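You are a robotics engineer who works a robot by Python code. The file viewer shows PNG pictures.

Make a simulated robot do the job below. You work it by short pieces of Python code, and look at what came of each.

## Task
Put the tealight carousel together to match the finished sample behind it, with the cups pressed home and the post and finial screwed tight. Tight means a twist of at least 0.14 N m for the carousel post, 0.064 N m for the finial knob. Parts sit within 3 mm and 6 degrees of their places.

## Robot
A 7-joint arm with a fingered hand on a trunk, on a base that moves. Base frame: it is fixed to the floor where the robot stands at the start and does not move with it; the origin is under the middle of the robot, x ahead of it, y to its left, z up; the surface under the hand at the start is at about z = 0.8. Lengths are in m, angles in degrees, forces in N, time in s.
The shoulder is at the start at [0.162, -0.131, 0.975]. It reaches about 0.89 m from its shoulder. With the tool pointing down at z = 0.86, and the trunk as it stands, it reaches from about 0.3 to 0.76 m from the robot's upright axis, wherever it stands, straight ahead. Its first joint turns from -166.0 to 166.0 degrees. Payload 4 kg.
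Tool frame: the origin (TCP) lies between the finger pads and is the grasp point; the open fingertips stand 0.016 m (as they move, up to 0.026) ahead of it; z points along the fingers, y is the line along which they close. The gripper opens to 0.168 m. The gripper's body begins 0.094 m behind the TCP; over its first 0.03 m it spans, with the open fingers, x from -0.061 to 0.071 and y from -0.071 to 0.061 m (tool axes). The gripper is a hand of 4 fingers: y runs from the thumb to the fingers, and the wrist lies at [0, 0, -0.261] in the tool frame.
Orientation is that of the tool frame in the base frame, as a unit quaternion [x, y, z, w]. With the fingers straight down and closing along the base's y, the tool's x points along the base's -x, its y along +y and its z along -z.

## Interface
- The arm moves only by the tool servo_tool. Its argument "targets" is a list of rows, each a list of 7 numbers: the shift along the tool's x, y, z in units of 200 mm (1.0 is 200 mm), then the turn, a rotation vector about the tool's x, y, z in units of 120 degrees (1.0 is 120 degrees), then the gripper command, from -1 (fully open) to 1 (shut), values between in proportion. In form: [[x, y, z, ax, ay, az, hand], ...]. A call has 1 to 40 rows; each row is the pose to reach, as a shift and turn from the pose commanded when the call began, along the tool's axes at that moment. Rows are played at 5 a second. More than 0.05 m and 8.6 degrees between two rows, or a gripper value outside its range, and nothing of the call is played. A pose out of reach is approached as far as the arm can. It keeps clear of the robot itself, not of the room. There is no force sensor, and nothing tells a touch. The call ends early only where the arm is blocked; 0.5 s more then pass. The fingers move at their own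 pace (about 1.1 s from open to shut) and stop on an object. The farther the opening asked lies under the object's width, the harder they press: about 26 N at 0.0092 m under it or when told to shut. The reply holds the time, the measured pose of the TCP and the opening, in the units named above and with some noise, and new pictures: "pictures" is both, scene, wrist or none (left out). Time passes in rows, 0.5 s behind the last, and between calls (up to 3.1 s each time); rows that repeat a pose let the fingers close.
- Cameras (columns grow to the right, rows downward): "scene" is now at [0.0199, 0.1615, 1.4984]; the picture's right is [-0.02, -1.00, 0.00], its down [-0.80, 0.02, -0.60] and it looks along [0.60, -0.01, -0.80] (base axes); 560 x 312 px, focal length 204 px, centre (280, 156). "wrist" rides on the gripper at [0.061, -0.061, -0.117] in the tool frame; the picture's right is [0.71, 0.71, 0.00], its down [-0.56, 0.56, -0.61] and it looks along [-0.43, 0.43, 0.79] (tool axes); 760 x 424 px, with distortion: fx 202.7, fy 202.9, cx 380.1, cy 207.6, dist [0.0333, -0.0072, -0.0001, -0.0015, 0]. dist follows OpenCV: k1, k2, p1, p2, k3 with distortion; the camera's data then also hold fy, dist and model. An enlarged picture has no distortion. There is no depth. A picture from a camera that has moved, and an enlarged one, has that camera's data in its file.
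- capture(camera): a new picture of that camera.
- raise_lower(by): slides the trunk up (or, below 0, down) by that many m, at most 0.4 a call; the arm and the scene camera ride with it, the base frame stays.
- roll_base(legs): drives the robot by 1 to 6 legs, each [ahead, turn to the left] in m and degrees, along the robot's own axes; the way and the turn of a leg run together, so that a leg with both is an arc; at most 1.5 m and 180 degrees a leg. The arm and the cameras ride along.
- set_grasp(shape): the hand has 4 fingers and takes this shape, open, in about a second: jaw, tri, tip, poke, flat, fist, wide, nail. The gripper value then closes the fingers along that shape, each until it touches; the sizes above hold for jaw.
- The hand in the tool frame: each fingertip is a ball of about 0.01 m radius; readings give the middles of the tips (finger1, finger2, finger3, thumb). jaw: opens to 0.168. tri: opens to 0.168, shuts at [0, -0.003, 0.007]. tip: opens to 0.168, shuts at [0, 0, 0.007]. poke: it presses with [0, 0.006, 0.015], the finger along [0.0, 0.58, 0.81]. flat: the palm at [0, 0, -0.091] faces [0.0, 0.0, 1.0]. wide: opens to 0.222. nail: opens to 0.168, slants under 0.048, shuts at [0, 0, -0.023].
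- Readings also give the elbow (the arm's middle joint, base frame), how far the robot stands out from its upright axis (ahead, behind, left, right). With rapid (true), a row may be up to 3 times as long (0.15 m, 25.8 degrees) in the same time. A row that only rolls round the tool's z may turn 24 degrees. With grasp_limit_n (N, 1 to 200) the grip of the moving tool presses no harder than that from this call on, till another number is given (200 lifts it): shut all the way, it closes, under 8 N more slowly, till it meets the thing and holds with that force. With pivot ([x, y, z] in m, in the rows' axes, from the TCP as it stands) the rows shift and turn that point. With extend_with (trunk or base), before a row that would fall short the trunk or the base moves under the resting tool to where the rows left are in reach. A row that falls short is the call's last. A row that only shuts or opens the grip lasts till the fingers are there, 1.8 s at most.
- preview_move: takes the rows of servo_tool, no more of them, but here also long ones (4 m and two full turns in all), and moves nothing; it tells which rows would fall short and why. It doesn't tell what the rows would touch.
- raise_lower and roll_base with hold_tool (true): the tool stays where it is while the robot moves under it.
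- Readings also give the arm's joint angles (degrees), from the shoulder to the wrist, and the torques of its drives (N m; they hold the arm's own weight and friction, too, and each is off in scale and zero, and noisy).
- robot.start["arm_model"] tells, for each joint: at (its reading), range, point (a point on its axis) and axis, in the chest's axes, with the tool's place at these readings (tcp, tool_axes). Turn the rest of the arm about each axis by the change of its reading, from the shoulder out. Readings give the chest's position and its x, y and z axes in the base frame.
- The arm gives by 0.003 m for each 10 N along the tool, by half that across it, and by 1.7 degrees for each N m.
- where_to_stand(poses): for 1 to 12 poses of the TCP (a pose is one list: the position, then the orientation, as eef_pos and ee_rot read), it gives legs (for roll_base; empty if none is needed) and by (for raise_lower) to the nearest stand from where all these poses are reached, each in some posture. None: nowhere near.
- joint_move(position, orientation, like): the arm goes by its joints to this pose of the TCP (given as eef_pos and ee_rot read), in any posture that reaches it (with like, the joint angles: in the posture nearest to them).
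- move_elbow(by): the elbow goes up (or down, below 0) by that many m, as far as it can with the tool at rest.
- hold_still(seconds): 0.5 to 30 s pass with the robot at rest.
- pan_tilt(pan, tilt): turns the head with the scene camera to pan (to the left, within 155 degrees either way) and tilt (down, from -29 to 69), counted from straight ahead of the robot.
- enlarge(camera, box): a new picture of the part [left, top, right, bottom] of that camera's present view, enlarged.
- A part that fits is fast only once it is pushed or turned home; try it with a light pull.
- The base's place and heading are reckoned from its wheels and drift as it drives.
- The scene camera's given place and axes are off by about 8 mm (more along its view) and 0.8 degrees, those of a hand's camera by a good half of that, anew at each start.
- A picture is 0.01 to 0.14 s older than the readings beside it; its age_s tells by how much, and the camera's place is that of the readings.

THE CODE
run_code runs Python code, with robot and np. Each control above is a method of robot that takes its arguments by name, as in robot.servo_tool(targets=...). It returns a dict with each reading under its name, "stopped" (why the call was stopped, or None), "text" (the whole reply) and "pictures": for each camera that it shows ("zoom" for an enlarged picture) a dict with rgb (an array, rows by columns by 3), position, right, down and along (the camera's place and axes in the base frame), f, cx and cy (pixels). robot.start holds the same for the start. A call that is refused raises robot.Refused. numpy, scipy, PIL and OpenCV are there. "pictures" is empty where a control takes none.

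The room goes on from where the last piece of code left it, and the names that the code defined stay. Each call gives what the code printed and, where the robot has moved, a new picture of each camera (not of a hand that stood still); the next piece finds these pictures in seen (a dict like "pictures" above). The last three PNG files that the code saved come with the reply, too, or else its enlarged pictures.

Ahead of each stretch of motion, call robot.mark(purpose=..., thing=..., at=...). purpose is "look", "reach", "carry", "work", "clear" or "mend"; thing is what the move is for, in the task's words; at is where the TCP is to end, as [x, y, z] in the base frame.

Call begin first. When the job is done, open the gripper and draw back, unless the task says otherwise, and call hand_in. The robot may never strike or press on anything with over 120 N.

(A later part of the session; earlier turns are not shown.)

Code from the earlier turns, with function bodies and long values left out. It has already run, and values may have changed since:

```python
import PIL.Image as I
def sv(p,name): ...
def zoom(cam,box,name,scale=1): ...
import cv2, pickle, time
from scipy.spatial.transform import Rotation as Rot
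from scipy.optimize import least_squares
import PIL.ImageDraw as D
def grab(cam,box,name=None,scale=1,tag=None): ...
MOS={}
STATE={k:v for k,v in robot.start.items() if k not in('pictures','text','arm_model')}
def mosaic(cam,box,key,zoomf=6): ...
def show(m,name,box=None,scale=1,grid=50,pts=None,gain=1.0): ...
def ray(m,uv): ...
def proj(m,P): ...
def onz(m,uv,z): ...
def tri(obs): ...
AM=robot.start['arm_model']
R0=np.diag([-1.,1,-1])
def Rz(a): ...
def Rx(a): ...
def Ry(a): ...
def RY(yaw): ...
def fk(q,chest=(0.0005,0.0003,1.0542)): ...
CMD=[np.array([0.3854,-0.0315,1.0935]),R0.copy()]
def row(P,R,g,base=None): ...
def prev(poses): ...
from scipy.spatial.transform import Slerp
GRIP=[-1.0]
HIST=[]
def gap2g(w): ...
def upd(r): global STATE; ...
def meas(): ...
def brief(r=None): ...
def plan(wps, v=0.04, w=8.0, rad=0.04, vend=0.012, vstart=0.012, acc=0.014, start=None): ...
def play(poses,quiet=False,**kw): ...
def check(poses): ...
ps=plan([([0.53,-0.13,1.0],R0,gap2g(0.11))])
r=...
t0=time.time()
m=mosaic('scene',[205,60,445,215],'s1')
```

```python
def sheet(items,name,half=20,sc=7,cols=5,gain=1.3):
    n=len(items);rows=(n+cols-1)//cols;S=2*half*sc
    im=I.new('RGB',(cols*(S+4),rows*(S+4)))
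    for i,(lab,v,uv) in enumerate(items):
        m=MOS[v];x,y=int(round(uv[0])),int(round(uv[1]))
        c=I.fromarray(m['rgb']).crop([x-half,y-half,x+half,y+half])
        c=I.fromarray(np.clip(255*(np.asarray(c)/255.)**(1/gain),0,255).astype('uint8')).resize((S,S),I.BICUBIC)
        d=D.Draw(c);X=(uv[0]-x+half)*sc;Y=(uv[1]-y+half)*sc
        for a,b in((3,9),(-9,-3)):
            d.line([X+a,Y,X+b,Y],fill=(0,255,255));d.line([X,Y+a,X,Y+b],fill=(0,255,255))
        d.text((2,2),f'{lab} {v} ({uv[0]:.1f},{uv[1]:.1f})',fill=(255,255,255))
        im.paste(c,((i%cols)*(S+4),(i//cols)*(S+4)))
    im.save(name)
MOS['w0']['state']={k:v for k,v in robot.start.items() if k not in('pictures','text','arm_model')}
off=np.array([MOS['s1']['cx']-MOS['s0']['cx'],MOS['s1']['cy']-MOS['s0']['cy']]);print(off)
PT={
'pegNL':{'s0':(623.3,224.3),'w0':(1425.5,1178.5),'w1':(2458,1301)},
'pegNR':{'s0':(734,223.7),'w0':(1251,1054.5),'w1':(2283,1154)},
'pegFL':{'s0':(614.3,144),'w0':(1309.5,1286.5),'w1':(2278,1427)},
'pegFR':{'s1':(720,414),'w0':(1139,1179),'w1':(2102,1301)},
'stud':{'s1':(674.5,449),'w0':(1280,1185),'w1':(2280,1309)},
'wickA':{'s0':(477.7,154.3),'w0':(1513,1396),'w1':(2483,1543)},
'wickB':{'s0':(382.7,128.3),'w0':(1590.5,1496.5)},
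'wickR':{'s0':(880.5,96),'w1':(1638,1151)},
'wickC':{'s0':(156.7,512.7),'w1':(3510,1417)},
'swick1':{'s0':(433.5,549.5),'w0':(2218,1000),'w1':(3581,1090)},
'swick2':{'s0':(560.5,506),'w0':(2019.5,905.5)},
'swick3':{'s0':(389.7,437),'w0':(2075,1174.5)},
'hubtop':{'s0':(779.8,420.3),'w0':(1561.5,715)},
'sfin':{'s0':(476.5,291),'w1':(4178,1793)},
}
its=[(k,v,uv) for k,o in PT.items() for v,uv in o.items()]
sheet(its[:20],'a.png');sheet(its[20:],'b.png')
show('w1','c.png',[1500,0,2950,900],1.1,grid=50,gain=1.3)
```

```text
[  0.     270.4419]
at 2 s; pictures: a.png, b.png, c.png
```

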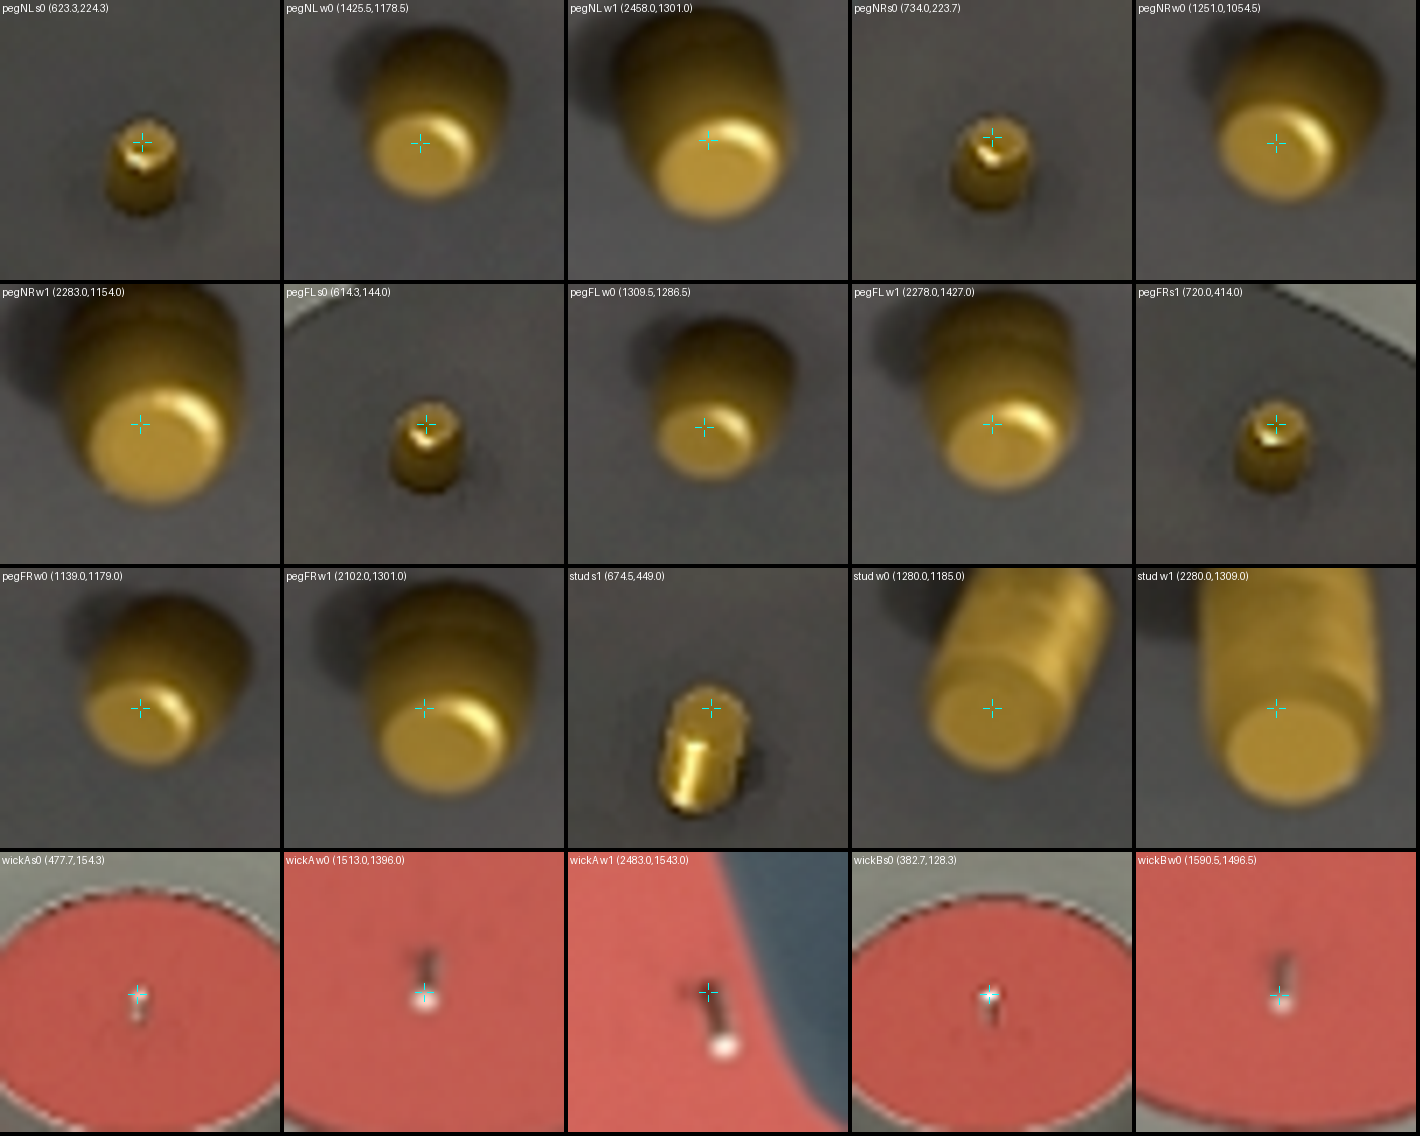

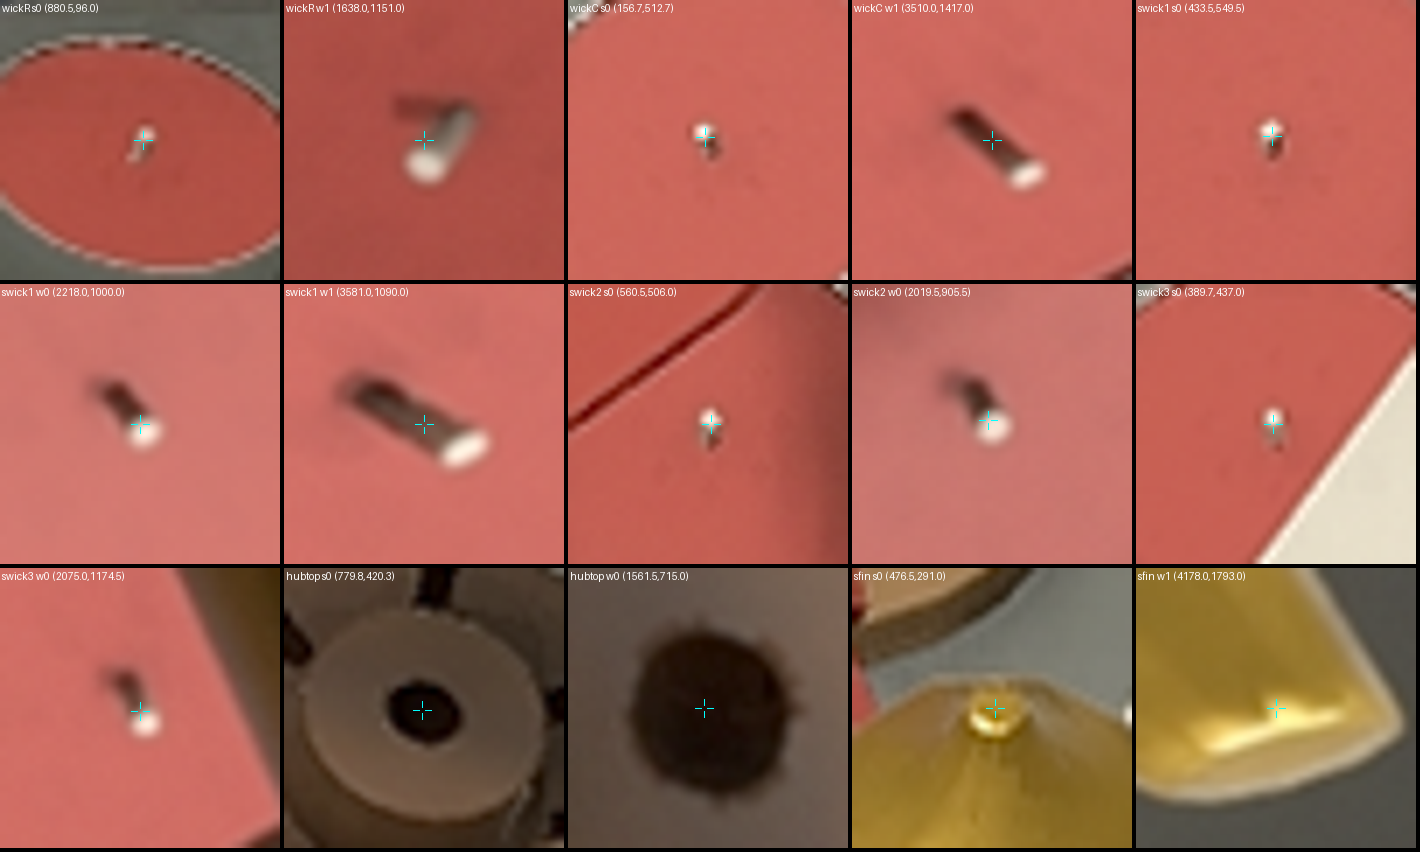

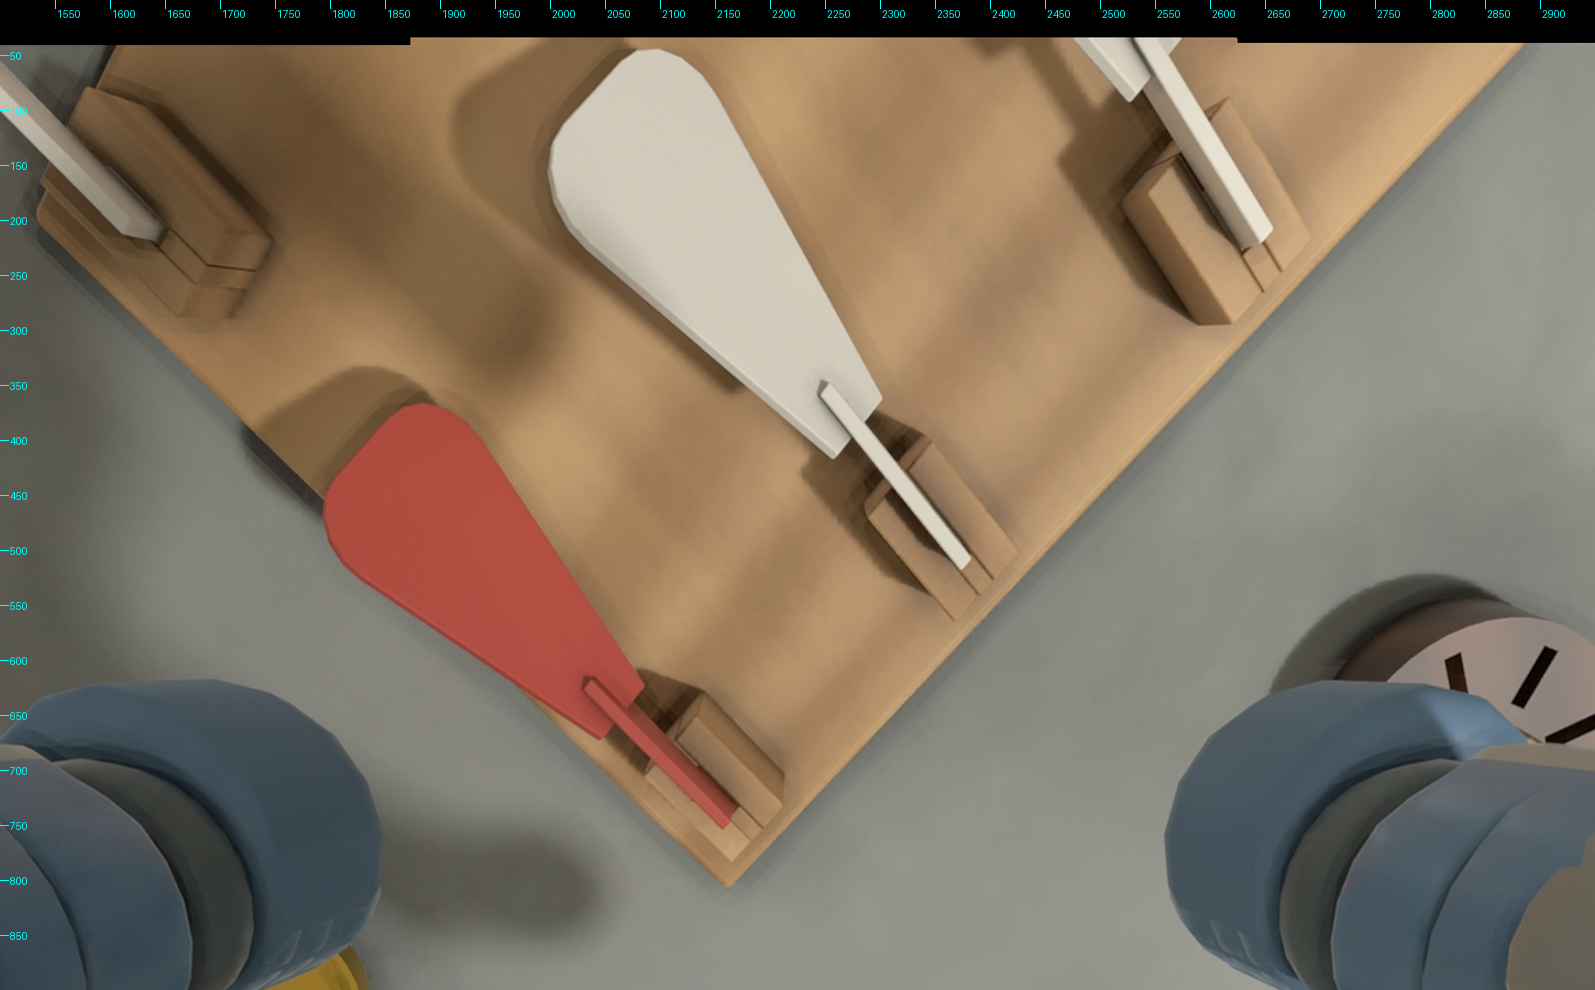

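```python
def wick(v,uv,h=12):
    m=MOS[v];x,y=int(uv[0]),int(uv[1]);c=m['rgb'][y-h:y+h+1,x-h:x+h+1].astype(float)
    g=cv2.GaussianBlur(c[...,1]+c[...,2],(0,0),0.8);j,i=np.unravel_index(g.argmax(),g.shape)
    t=np.median(g)+0.5*(g.max()-np.median(g));Y,X=np.mgrid[:2*h+1,:2*h+1];w=np.clip(g-t,0,None)*((X-i)**2+(Y-j)**2<36)
    return (x-h+(w*X).sum()/w.sum()+.5,y-h+(w*Y).sum()/w.sum()+.5)
PT.update({
'pegNL':{'s0':(624,224.5),'w0':(1426,1180.4),'w1':(2459.4,1305.1)},
'pegNR':{'s0':(734.6,224.2),'w0':(1251.1,1055.6),'w1':(2285.4,1157.2)},
'pegFL':{'s0':(614.9,144.2),'w0':(1309.7,1288.5),'w1':(2279.5,1430.1)},
'pegFR':{'s1':(720.1,414.1),'w0':(1139.1,1181.1),'w1':(2104.6,1306.3)},
'stud':{'s1':(674.1,449.6),'w0':(1279.6,1187.1),'w1':(2282.6,1315.2)},
'hubtop':{'s0':(780.1,420.6),'w0':(1562.4,715.9)},
'sfin':{'s0':(476.6,291.5),'w1':(4178,1801)}})
for k in PT:
    if 'wick' in k:
        for v in PT[k]: PT[k][v]=wick(v,PT[k][v],9)
PT['L2in']={'s0':(958.8,429.3),'w0':(1270.5,370.5),'w1':(2651.5,213.5)}
PT['L3in']={'s1':(934,617.5),'w0':(1143.5,568),'w1':(2377.5,513)}
PT['L4in']={'s0':(913,271.3),'w0':(1036,737),'w1':(2160,750)}
PT['R4in']={'s0':(1097.5,270.5),'w0':(556,366),'w1':(1617,210)}
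PT['L1in']={'s0':(985,520.7),'w0':(1425,137)}
PT['L2out']={'s0':(1014.5,429.3),'w0':(1146.5,245)}
for v in MOS:
    MOS[v]['nom']={k:MOS[v][k].copy() for k in('position','right','down','along')}
a=np.array([-0.4351,0.4351,0.7883]);a/=np.linalg.norm(a);rr=np.array([1,1,0])/2**.5
WR=np.stack([rr,np.cross(a,rr),a],1);WT=np.array([0.0612,-0.0605,-0.117])
def rv(x): return Rot.from_rotvec(x).as_matrix()
CAL={'w':np.zeros(6),'s':np.zeros(6)};VE={}
def toolpose(v,e=None):
    s=MOS[v]['state'];P=np.array(s['eef_pos']);R=Rot.from_quat(s['ee_rot']).as_matrix()
    if e is None: e=VE.get(v,np.zeros(6))
    return P+e[:3],rv(e[3:])@R
def campose(v,cw,cs,e):
    m=MOS[v]
    if m['cam']=='wrist':
        P,R=toolpose(v,e);return P+R@(WT+cw[:3]),R@WR@rv(cw[3:])
    n=m['nom'];R=np.stack([n['right'],n['down'],n['along']],1);U,_,Vt=np.linalg.svd(R);R=U@Vt
    return n['position']+R@cs[:3]+e[:3],rv(e[3:])@R@rv(cs[3:])
def setcam(v):
    m=MOS[v]
    if 'nom' not in m: m['nom']={k:m[k].copy() for k in('position','right','down','along')}
    P,R=campose(v,CAL['w'],CAL['s'],VE.get(v,np.zeros(6)));m['position']=P;m['right'],m['down'],m['along']=R.T
X={}
LEVEL=[(['pegNL','pegNR','pegFL','pegFR'],0.0002),(['wickA','wickB','wickR','wickC'],0.0002),(['swick1','swick2','swick3'],0.0002),(['L1in','L2in','L3in','L4in','R4in'],0.0004)]
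EXTRA=[]
def BA(verbose=True):
    ks=[k for k in PT if len(PT[k])>=2];vs=sorted({v for k in ks for v in PT[k]})
    for k in ks:
        if k not in X: X[k]=tri(list(PT[k].items()))[0]
    x0=np.r_[CAL['w'],CAL['s'],np.concatenate([VE.get(v,np.zeros(6)) for v in vs]),np.concatenate([X[k] for k in ks])]
    nv=len(vs)
    def res(x,det=False):
        cw,cs=x[:6],x[6:12];E=x[12:12+6*nv].reshape(-1,6);Pk=dict(zip(ks,x[12+6*nv:].reshape(-1,3)))
        out=[cw[:3]/0.004,cw[3:]/0.008,cs[:3]/0.008,cs[3:]/0.014];cams={};dd={}
        for v,e in zip(vs,E):
            cams[v]=campose(v,cw,cs,e)
            out+=[e[:3]/0.0003,e[3:]/0.0005] if MOS[v]['cam']=='wrist' else [e[:3]/0.0001,e[3:]/0.0002]
        for k in ks:
            for v,uv in PT[k].items():
                m=MOS[v];P,R=cams[v];d=R.T@(Pk[k]-P);r=np.array([m['cx']+m['f']*d[0]/d[2]-uv[0],m['cy']+m['f']*d[1]/d[2]-uv[1]])
                sg=(0.5 if m['cam']=='scene' else max(0.8,0.00012*m['f']/d[2]))*(2 if k[0] in 'LR' or k=='sfin' else 1)
                q=np.linalg.norm(r/sg); out.append(r/sg/np.sqrt(max(1,q/2)));dd[k,v]=r
        for g,s in LEVEL:
            z=np.array([Pk[k][2] for k in g if k in Pk])
            if len(z): out.append((z-z.mean())/s)
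        for f in EXTRA: out.append(f(Pk,cams,cw))
        return dd if det else np.concatenate(out)
    s=least_squares(res,x0,x_scale=1e-3,method='lm');x=s.x
    C=np.linalg.inv(s.jac.T@s.jac);sd=np.sqrt(np.diag(C))
    CAL['w']=x[:6];CAL['s']=x[6:12]
    for v,e in zip(vs,x[12:12+6*nv].reshape(-1,6)): VE[v]=e
    for k,p in zip(ks,x[12+6*nv:].reshape(-1,3)): X[k]=p
    for v in MOS: setcam(v)
    print('cost',round(s.cost,1),'n',len(s.fun)-len(x))
    print('wrist',1000*x[:3],np.degrees(x[3:6]),'sd',1000*sd[:3],np.degrees(sd[3:6]));print('scene',1000*x[6:9],np.degrees(x[9:12]),'sd',1000*sd[6:9])
    if verbose:
        dd=res(x,True)
        for v in vs: print(v,np.round(1000*VE[v][:3],2),np.round(np.degrees(VE[v][3:]),3))
        for k,q in zip(ks,sd[12+6*nv:].reshape(-1,3)): print(k,X[k],'sd',np.round(1000*q,1),{v:round(float(np.linalg.norm(dd[k,v])),1) for v in PT[k]})
BA()
its=[(k,v,uv) for k,o in PT.items() for v,uv in o.items() if k[0] in 'LR']
sheet(its,'a.png')
```

```text
cost 34.7 n 58
wrist [0.4325 0.1369 0.558 ] [0.14   0.2501 0.0213] sd [3.5903 3.6001 3.5928] [0.1805 0.1098 0.1502]
scene [ 0.6514 -2.7605 -0.6364] [-0.1844 -0.8847 -0.6286] sd [3.915  3.7847 3.8092]
s0 [-0.    0.01 -0.01] [0.002 0.001 0.001]
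s1 [ 0.   -0.01  0.01] [-0.002 -0.001 -0.001]
w0 [ 0.16 -0.03  0.29] [-0.009 -0.014  0.016]
w1 [-0.17  0.04 -0.3 ] [ 0.009  0.015 -0.016]
pegNL [0.5994 0.0384 0.8169] sd [3.8 3.7 3.8] {'s0': 0.3, 'w0': 0.2, 'w1': 0.3}
pegNR [ 0.5995 -0.0424  0.8169] sd [3.8 3.7 3.8] {'s0': 0.3, 'w0': 0.3, 'w1': 0.1}
pegFL [0.6803 0.0385 0.8169] sd [3.9 3.8 3.9] {'s0': 0.1, 'w0': 0.2, 'w1': 0.2}
pegFR [ 0.6806 -0.0423  0.8169] sd [3.8 3.7 3.8] {'s1': 0.1, 'w0': 0.2, 'w1': 0.1}
stud [ 0.6399 -0.002   0.8215] sd [3.8 3.7 3.9] {'s1': 0.1, 'w0': 0.3, 'w1': 0.2}
wickA [0.6715 0.1441 0.8154] sd [4.  3.8 3.9] {'s0': 0.3, 'w0': 0.2, 'w1': 0.8}
wickB [0.6995 0.2179 0.8153] sd [4.2 3.9 3.9] {'s0': 0.4, 'w0': 0.6}
wickR [ 0.7341 -0.1772  0.8153] sd [3.9 3.8 3.9] {'s0': 0.3, 'w1': 0.3}
wickC [0.3702 0.3475 0.8152] sd [4.  3.9 3.9] {'s0': 0.3, 'w1': 0.7}
swick1 [0.3334 0.1751 0.839 ] sd [3.8 3.8 3.8] {'s0': 0.2, 'w0': 0.3, 'w1': 0.2}
swick2 [0.3612 0.0992 0.839 ] sd [3.8 3.7 3.8] {'s0': 0.1, 'w0': 0.2}
swick3 [0.4033 0.1978 0.839 ] sd [3.9 3.8 3.8] {'s0': 0.5, 'w0': 18.2}
hubtop [ 0.423  -0.0435  0.8334] sd [3.7 3.7 3.8] {'s0': 0.0, 'w0': 0.0}
sfin [0.3851 0.151  1.0208] sd [3.7 3.7 3.7] {'s0': 0.7, 'w1': 0.5}
L2in [ 0.4099 -0.1502  0.8427] sd [3.7 3.7 3.7] {'s0': 0.9, 'w0': 0.8, 'w1': 0.9}
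L3in [ 0.4722 -0.1499  0.8424] sd [3.7 3.7 3.7] {'s1': 0.8, 'w0': 1.2, 'w1': 0.4}
L4in [ 0.5346 -0.1497  0.8424] sd [3.7 3.7 3.7] {'s0': 0.8, 'w0': 2.4, 'w1': 1.3}
R4in [ 0.5349 -0.2754  0.8424] sd [3.7 3.7 3.8] {'s0': 0.3, 'w0': 1.7, 'w1': 0.9}
L1in [ 0.3483 -0.1501  0.8425] sd [3.7 3.7 3.8] {'s0': 0.5, 'w0': 0.4}
L2out [ 0.4098 -0.1842  0.8437] sd [3.7 3.8 4.3] {'s0': 0.1, 'w0': 0.1}
at 2 s; pictures: a.png
```

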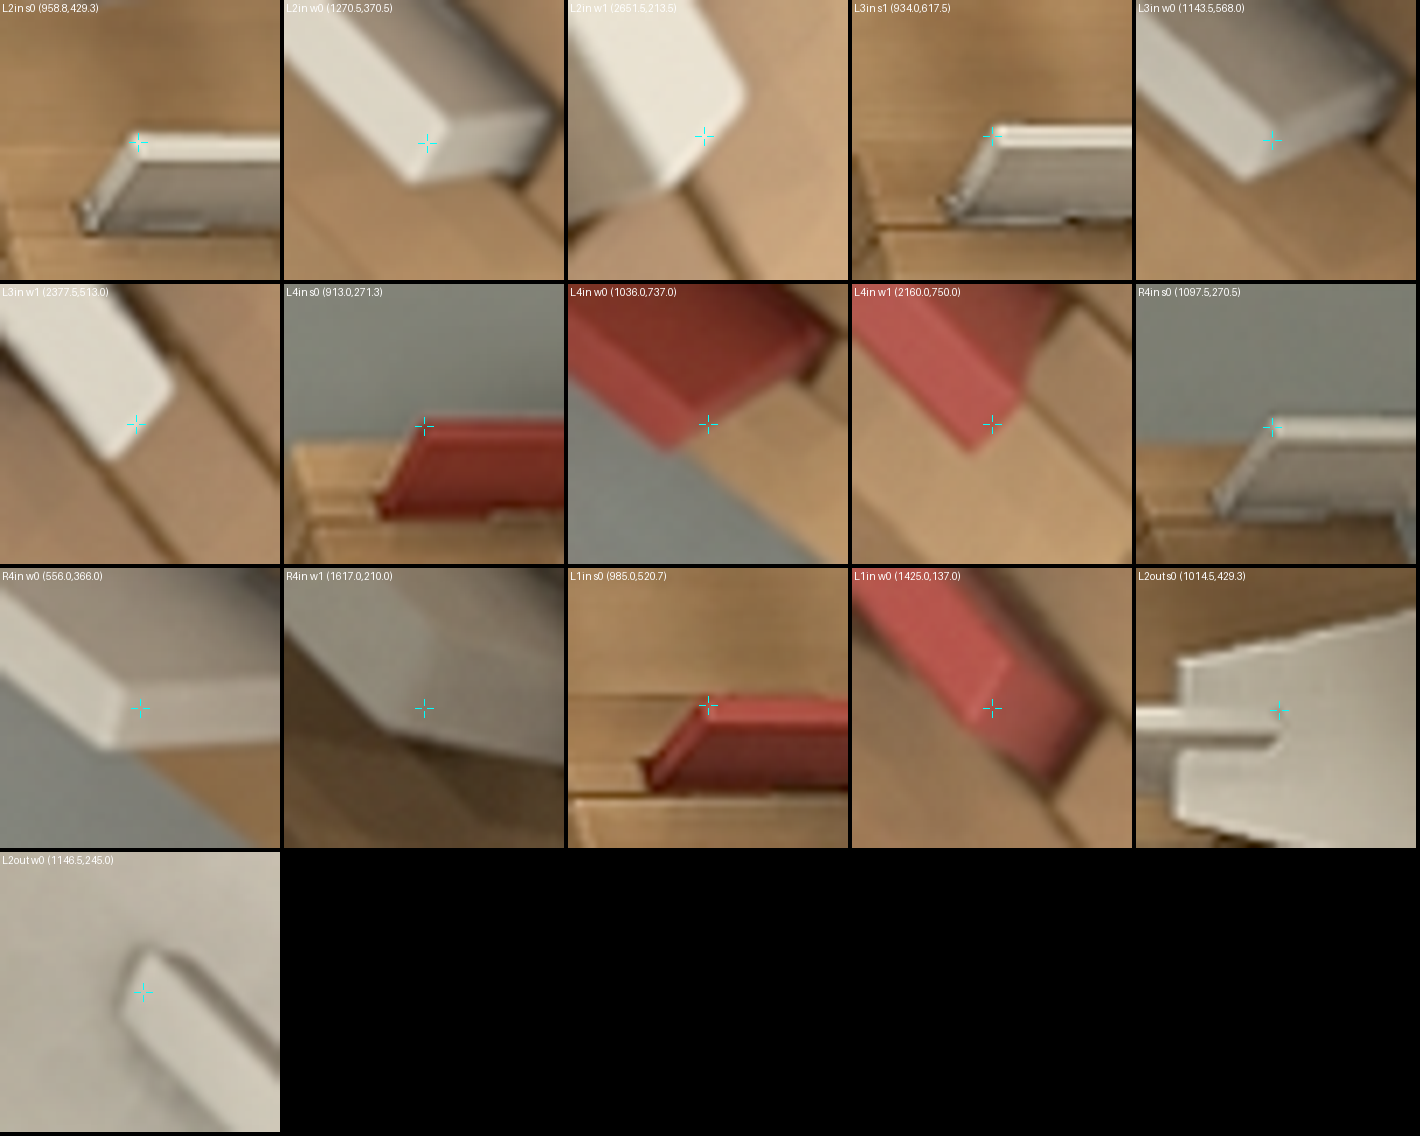

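```python
del PT['swick3']
def tips(v):
    P,R=toolpose(v);return np.array(MOS[v]['state']['fingertips'])@R.T+P
def multi(items,name,H=420,cols=4,gain=1.3):
    ims=[]
    for v,c,half,pts in items:
        m=MOS[v];x,y=int(c[0]),int(c[1]);box=[x-half,y-half,x+half,y+half];sc=H/(2*half)
        im=I.fromarray(m['rgb']).crop(box);im=I.fromarray(np.clip(255*(np.asarray(im)/255.)**(1/gain),0,255).astype('uint8')).resize((H,H),I.BICUBIC);d=D.Draw(im)
        for j,pp in enumerate(pts):
            for q in np.atleast_2d(pp):
                Xx=(q[0]-box[0])*sc;Y=(q[1]-box[1])*sc;d.rectangle([Xx-.6,Y-.6,Xx+.6,Y+.6],fill=[(0,255,0),(255,0,255),(0,255,255),(255,255,0)][j%4])
        d.text((2,2),f'{v} x0={box[0]} y0={box[1]} sc={sc:.3f}',fill=(255,255,255));ims.append(im)
    rows=(len(ims)+cols-1)//cols;out=I.new('RGB',(cols*H,rows*H))
    for i,im in enumerate(ims): out.paste(im,((i%cols)*H,(i//cols)*H))
    out.save(name)
def ballsil(v,C,r,n=48):
    o=MOS[v]['position'];d=(C-o);L=np.linalg.norm(d);d/=L;a=np.cross(d,[0.3,0.2,1]);a/=np.linalg.norm(a);b=np.cross(d,a);t=np.linspace(0,2*np.pi,n,endpoint=False)[:,None]
    return proj(v,C-d*r*r/L+r*np.sqrt(1-r*r/L/L)*(np.cos(t)*a+np.sin(t)*b))
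its=[]
for v in['w0','w1']:
    for i,C in enumerate(tips(v)): its.append((v,proj(v,C),260 if i in(0,3) else 160,[ballsil(v,C,0.01),proj(v,C)]))
multi(its,'a.png',400)
its=[]
for v in['s0','s1']:
    for i,C in enumerate(tips(v)): its.append((v,proj(v,C),60,[ballsil(v,C,0.01),proj(v,C)]))
multi(its,'b.png',400)
```

```text
at 2 s; pictures: a.png, b.png
```

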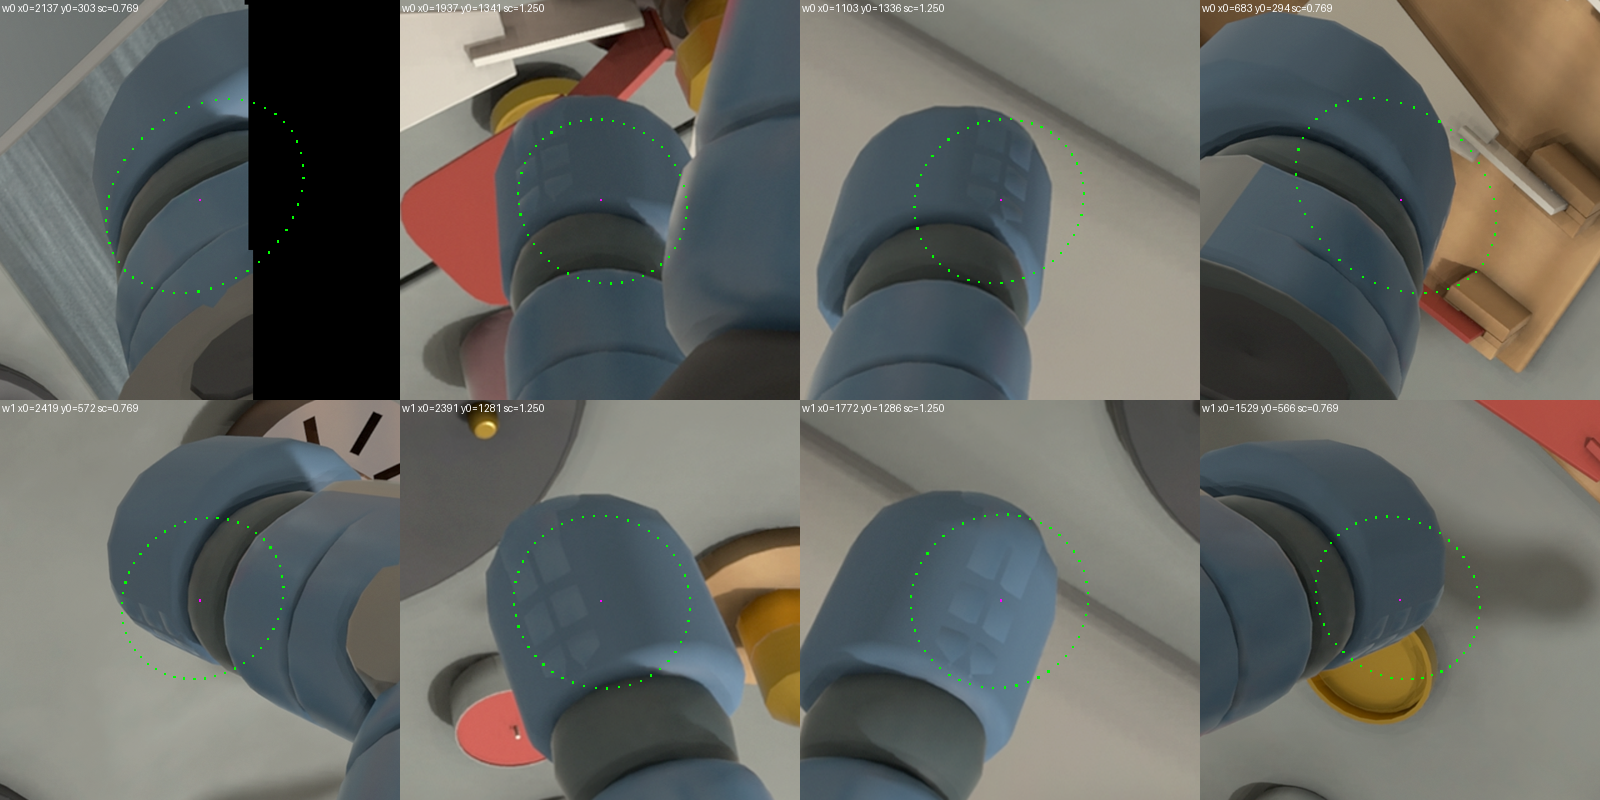

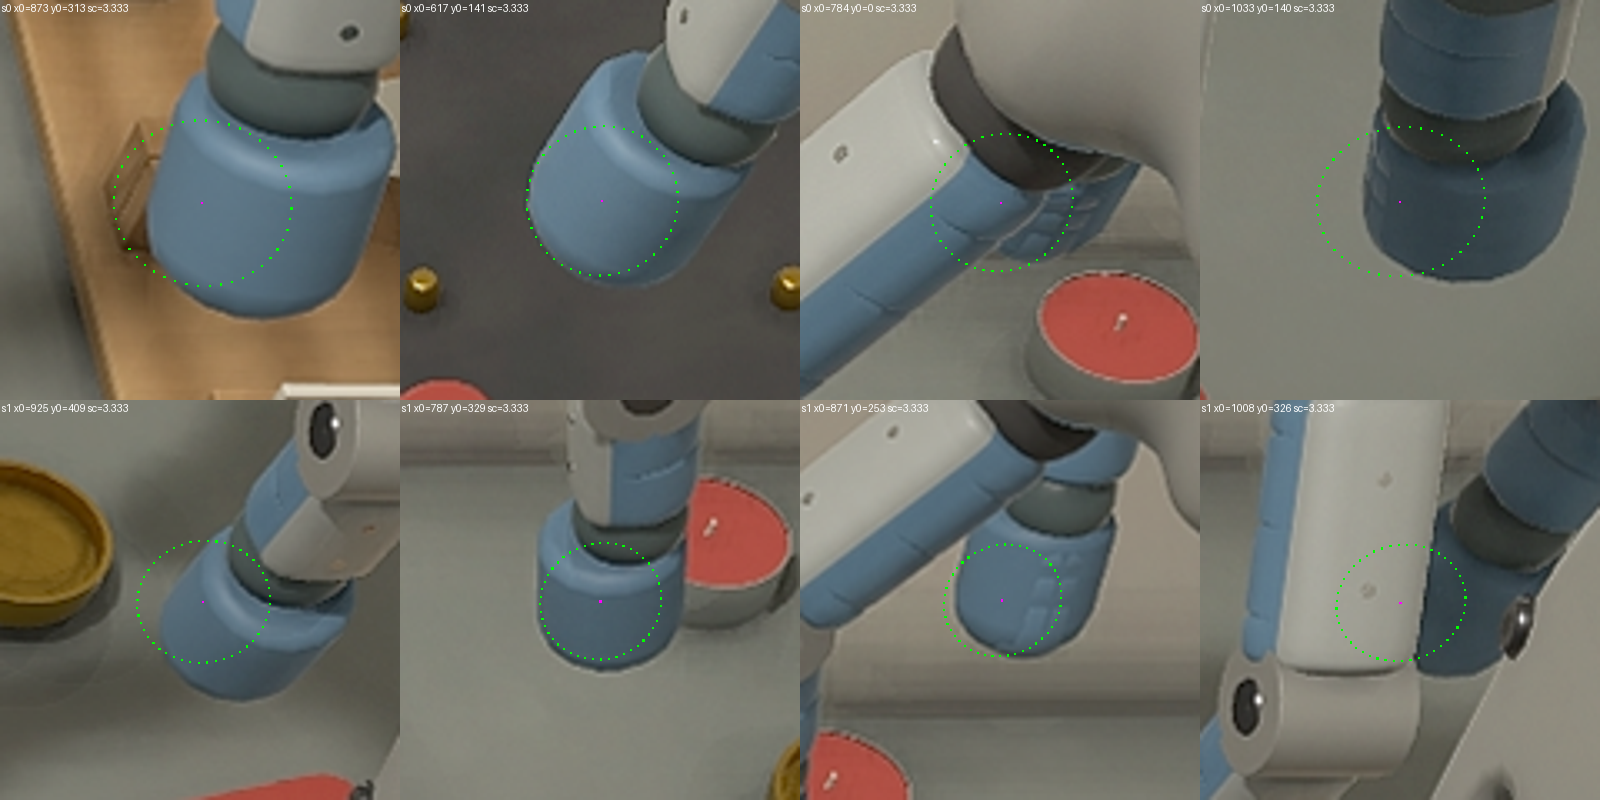

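```python
from scipy import ndimage as ndi
DIRS=[np.array([1.,0,0]),np.array([0,1.,0]),np.array([-1.,0,0]),np.array([0,-1.,0])]
def tipedges(v,i,seed,angs,rmax):
    m=MOS[v];rgb=m['rgb'];x0,y0=int(seed[0]-rmax-5),int(seed[1]-rmax-5)
    c=np.asarray(I.fromarray(rgb).crop([x0,y0,x0+2*rmax+11,y0+2*rmax+11])).astype(float)
    c=cv2.GaussianBlur(c,(0,0),0.6);s=(c[...,2]-c[...,0])/(c.sum(2)+10)
    out=[]
    for a in np.radians(angs):
        t=np.arange(5,rmax,0.25);xs=seed[0]-x0-.5+t*np.cos(a);ys=seed[1]-y0-.5-t*np.sin(a)
        p=ndi.map_coordinates(s,[ys,xs],order=1);k=np.where(p>0.07)[0]
        if len(k)==0: continue
        k=k[-1]
        if k>len(t)-30: continue
        lo=max(0,k-16);g=-np.gradient(p)[lo:k+20];g=np.clip(g,0,None)**2;tt=(g*t[lo:k+20]).sum()/g.sum()
        out.append((seed[0]+tt*np.cos(a),seed[1]-tt*np.sin(a)))
    return np.array(out)
TE={}
def addTE(v,i,seed,a0,a1,rmax): TE[v,i]=tipedges(v,i,seed,np.arange(a0,a1+1,6),rmax)
addTE('w0',2,(1215,1500),-10,190,130);addTE('w0',3,(810,470),-20,200,240);addTE('w0',1,(2090,1500),20,190,110)
addTE('w1',0,(2700,760),70,270,200);addTE('w1',1,(2560,1440),-20,230,130);addTE('w1',2,(1870,1440),-40,190,130);addTE('w1',3,(1700,760),-60,140,200)
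addTE('s0',0,(952,378),150,390,50);addTE('s0',1,(684,198),120,340,45);addTE('s0',3,(1113,198),165,380,45)
addTE('s1',0,(998,476),130,350,40);addTE('s1',1,(850,388),150,390,35);addTE('s1',2,(940,310),150,370,35)
multi([(v,e.mean(0),{'w':200,'s':50}[v[0]],[e]) for (v,i),e in TE.items()],'a.png',320,5)
```

```text
at 2 s; pictures: a.png
```

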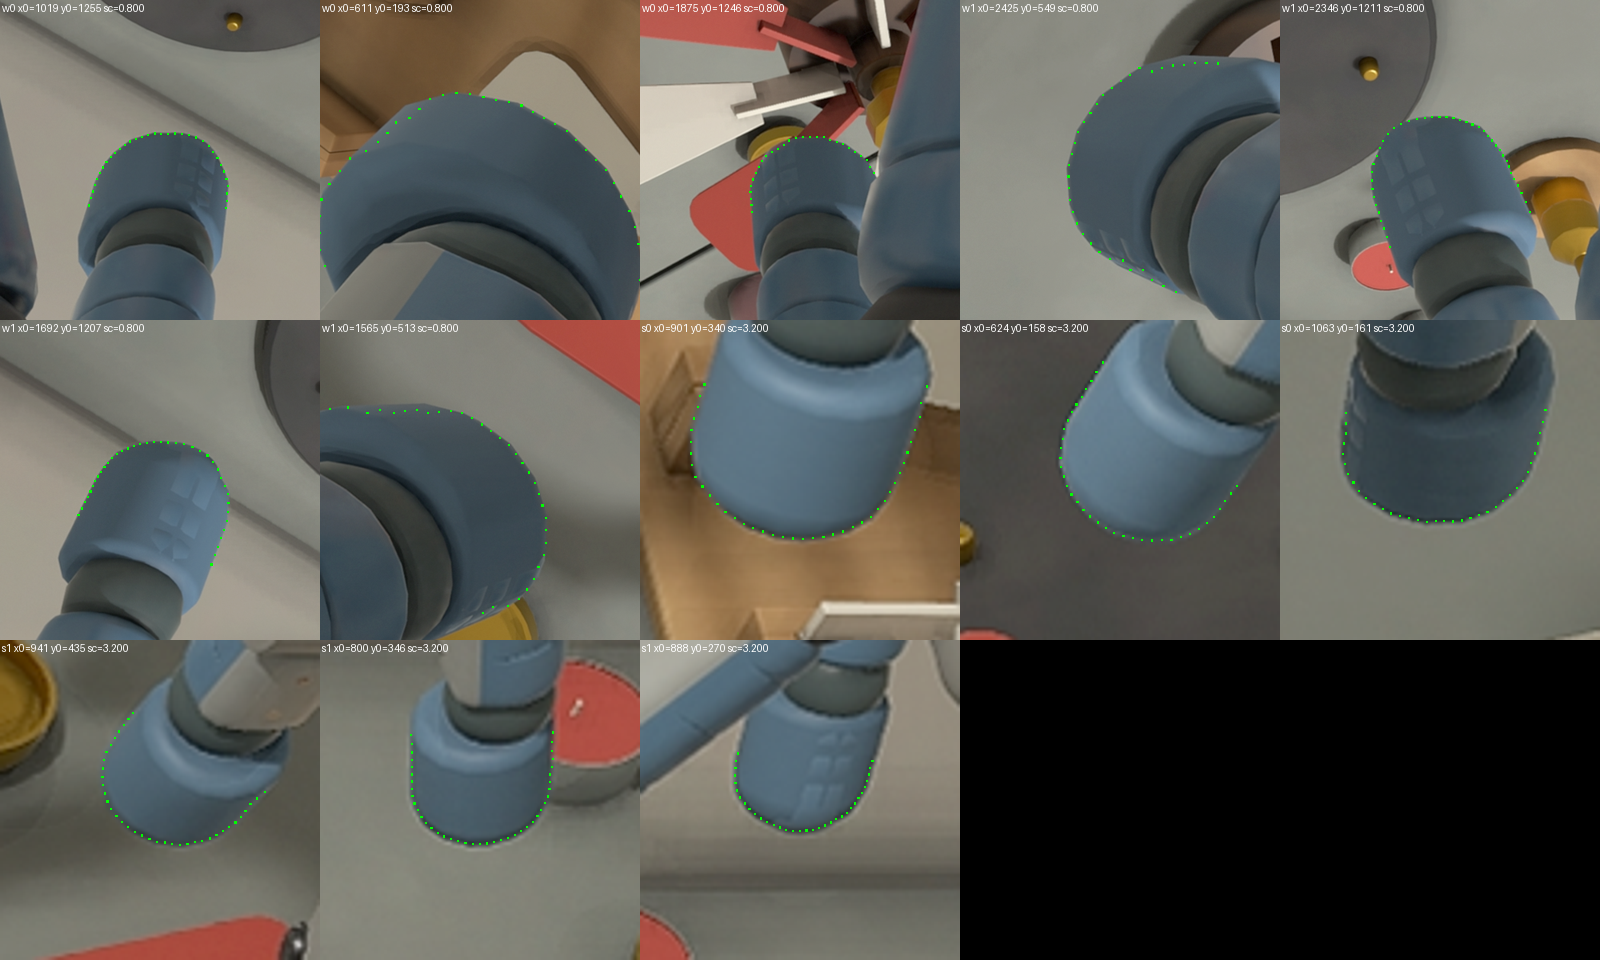

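```python
def tiprad(v): 
    t=np.array(MOS[v]['state']['fingertips']);return np.mean([t[i]@DIRS[i] for i in range(4)]),t[:,2].mean()
def tipres(x,keys):
    sh=x[:3];r1,r2,rc,el,e,dn=x[3:9];out=[]
    al=np.linspace(0,2*np.pi,120,endpoint=False)
    for (v,i) in keys:
        E=TE[v,i];th=x[9+int(v[1:])];P,R=toolpose(v);rad,zz=tiprad(v)
        u=-np.sin(th)*DIRS[i]+np.cos(th)*np.array([0,0,1.]);nn=np.cos(th)*DIRS[i]+np.sin(th)*np.array([0,0,1.]);s=np.cross(u,nn)
        C=DIRS[i]*rad+np.array([0,0,zz])+dn*nn
        o=R.T@(MOS[v]['position']-P)+sh;d=np.array([R.T@ray(v,q)[1] for q in E])
        a=np.cross(d,[.1,.2,-3]);a/=np.linalg.norm(a,axis=1)[:,None];b=np.cross(d,a)
        n=a[:,None]*np.cos(al)[None,:,None]+b[:,None]*np.sin(al)[None,:,None]
        rho=np.sqrt((n@nn*el)**2+(n@s)**2)
        h=np.maximum(n@(C+u*(e-rc))+(r1-rc)*rho,n@(C+u*(e-0.022))+(r2-rc)*rho)+rc
        out.append((n@o-h).max(1)*1000)
    return np.concatenate(out)
keys=list(TE)
s=least_squares(tipres,[0,0,0,.012,.013,.005,1,.01,.002,0.05,0.6],args=(keys,),loss='soft_l1',f_scale=0.3,x_scale=[1e-3]*6+[.1,1e-3,1e-3,.1,.1])
sd=np.sqrt(np.diag(np.linalg.inv(s.jac.T@s.jac)))*0.3
print(np.round(s.x[:9]*1000,2),np.degrees(s.x[9:]),np.std(s.fun));print(np.round(sd*1000,2))
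for k in keys: r=tipres(s.x,[k]);print(k,np.round([r.mean(),r.std()],2))
TS=s.x.copy()
```

```text
[  -0.51    4.84   -0.48   11.95   12.19    9.27 1046.97    9.01    3.38] [-16.7448  13.1332] 0.26721030125885187
[ 0.04  0.03  0.14  0.05  0.07  0.45 22.91  0.27  0.04  9.76  8.1 ]
('w0', 2) [0.06 0.19]
('w0', 3) [-0.04  0.23]
('w0', 1) [0.26 0.19]
('w1', 0) [-0.04  0.3 ]
('w1', 1) [0.14 0.24]
('w1', 2) [0.   0.23]
('w1', 3) [-0.22  0.24]
('s0', 0) [0.05 0.24]
('s0', 1) [-0.    0.17]
('s0', 3) [-0.29  0.33]
('s1', 0) [0.15 0.14]
('s1', 1) [-0.08  0.14]
('s1', 2) [-0.03  0.26]
at 2 s; pictures: none, as the robot has not moved
```

```python
WPRI=CAL['w'][:3]+TS[:3]
EXTRA[:]=[lambda Pk,cams,cw:(cw[:3]-WPRI)/np.array([.0003,.0003,.0005])]
BA()
show('w1','a.png',[0,400,1000,900],1.5,grid=50,gain=1.4)
show('s1','b.png',[780,100,1200,520],2.5,grid=20)
show('w1','c.png',[1450,800,2600,1550],1.4,grid=50,gain=1.4)
```

```text
cost 12.1 n 59
wrist [-0.0709  4.9472  0.0887] [0.143  0.2626 0.008 ] sd [0.299  0.299  0.4952] [0.1822 0.1099 0.1505]
scene [-3.9908 -2.897  -0.6676] [-0.1637 -0.8947 -0.6557] sd [1.9988 1.5795 1.6787]
s0 [-0.    0.01 -0.01] [0.002 0.001 0.001]
s1 [ 0.   -0.01  0.01] [-0.002 -0.001 -0.001]
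w0 [ 0.17 -0.05  0.3 ] [-0.008 -0.012  0.012]
w1 [-0.17  0.05 -0.3 ] [ 0.008  0.013 -0.012]
pegNL [0.5998 0.0432 0.8174] sd [1.3 1.  1.4] {'s0': 0.2, 'w0': 0.2, 'w1': 0.3}
pegNR [ 0.5999 -0.0376  0.8173] sd [1.1 0.9 1.4] {'s0': 0.4, 'w0': 0.3, 'w1': 0.1}
pegFL [0.6807 0.0434 0.8174] sd [1.5 1.1 1.4] {'s0': 0.1, 'w0': 0.2, 'w1': 0.2}
pegFR [ 0.681  -0.0375  0.8174] sd [1.3 1.  1.4] {'s1': 0.1, 'w0': 0.2, 'w1': 0.1}
stud [0.6403 0.0029 0.822 ] sd [1.3 1.  1.4] {'s1': 0.1, 'w0': 0.3, 'w1': 0.2}
wickA [0.6718 0.149  0.8158] sd [1.7 1.2 1.6] {'s0': 0.3, 'w0': 0.2, 'w1': 0.8}
wickB [0.6998 0.2227 0.8158] sd [2.1 1.4 1.6] {'s0': 0.4, 'w0': 0.6}
wickR [ 0.7346 -0.1723  0.8158] sd [1.3 1.  1.6] {'s0': 0.3, 'w1': 0.3}
wickC [0.3704 0.3521 0.8156] sd [2.  1.7 1.6] {'s0': 0.3, 'w1': 0.6}
swick1 [0.3338 0.1798 0.8395] sd [1.5 1.4 1.2] {'s0': 0.1, 'w0': 0.4, 'w1': 0.2}
swick2 [0.3616 0.1039 0.8395] sd [1.3 1.2 1.2] {'s0': 0.0, 'w0': 0.0}
hubtop [ 0.4234 -0.0387  0.8339] sd [1.  0.9 1.4] {'s0': 0.1, 'w0': 0.1}
sfin [0.3854 0.1558 1.0213] sd [1.2 1.2 1. ] {'s0': 0.9, 'w1': 0.7}
L2in [ 0.4104 -0.1454  0.8432] sd [0.8 0.9 1.1] {'s0': 0.9, 'w0': 0.8, 'w1': 0.9}
L3in [ 0.4727 -0.1451  0.8429] sd [0.8 0.9 1.1] {'s1': 0.8, 'w0': 1.1, 'w1': 0.4}
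L4in [ 0.535  -0.1449  0.8428] sd [0.9 0.8 1.1] {'s0': 0.8, 'w0': 2.4, 'w1': 1.3}
R4in [ 0.5355 -0.2706  0.8428] sd [0.8 1.  1.1] {'s0': 0.3, 'w0': 1.7, 'w1': 0.9}
L1in [ 0.3488 -0.1453  0.8429] sd [0.8 1.1 1.1] {'s0': 0.5, 'w0': 0.4}
L2out [ 0.4103 -0.1794  0.8441] sd [1.  1.1 2.4] {'s0': 0.1, 'w0': 0.1}
at 2 s; pictures: a.png, b.png, c.png
```

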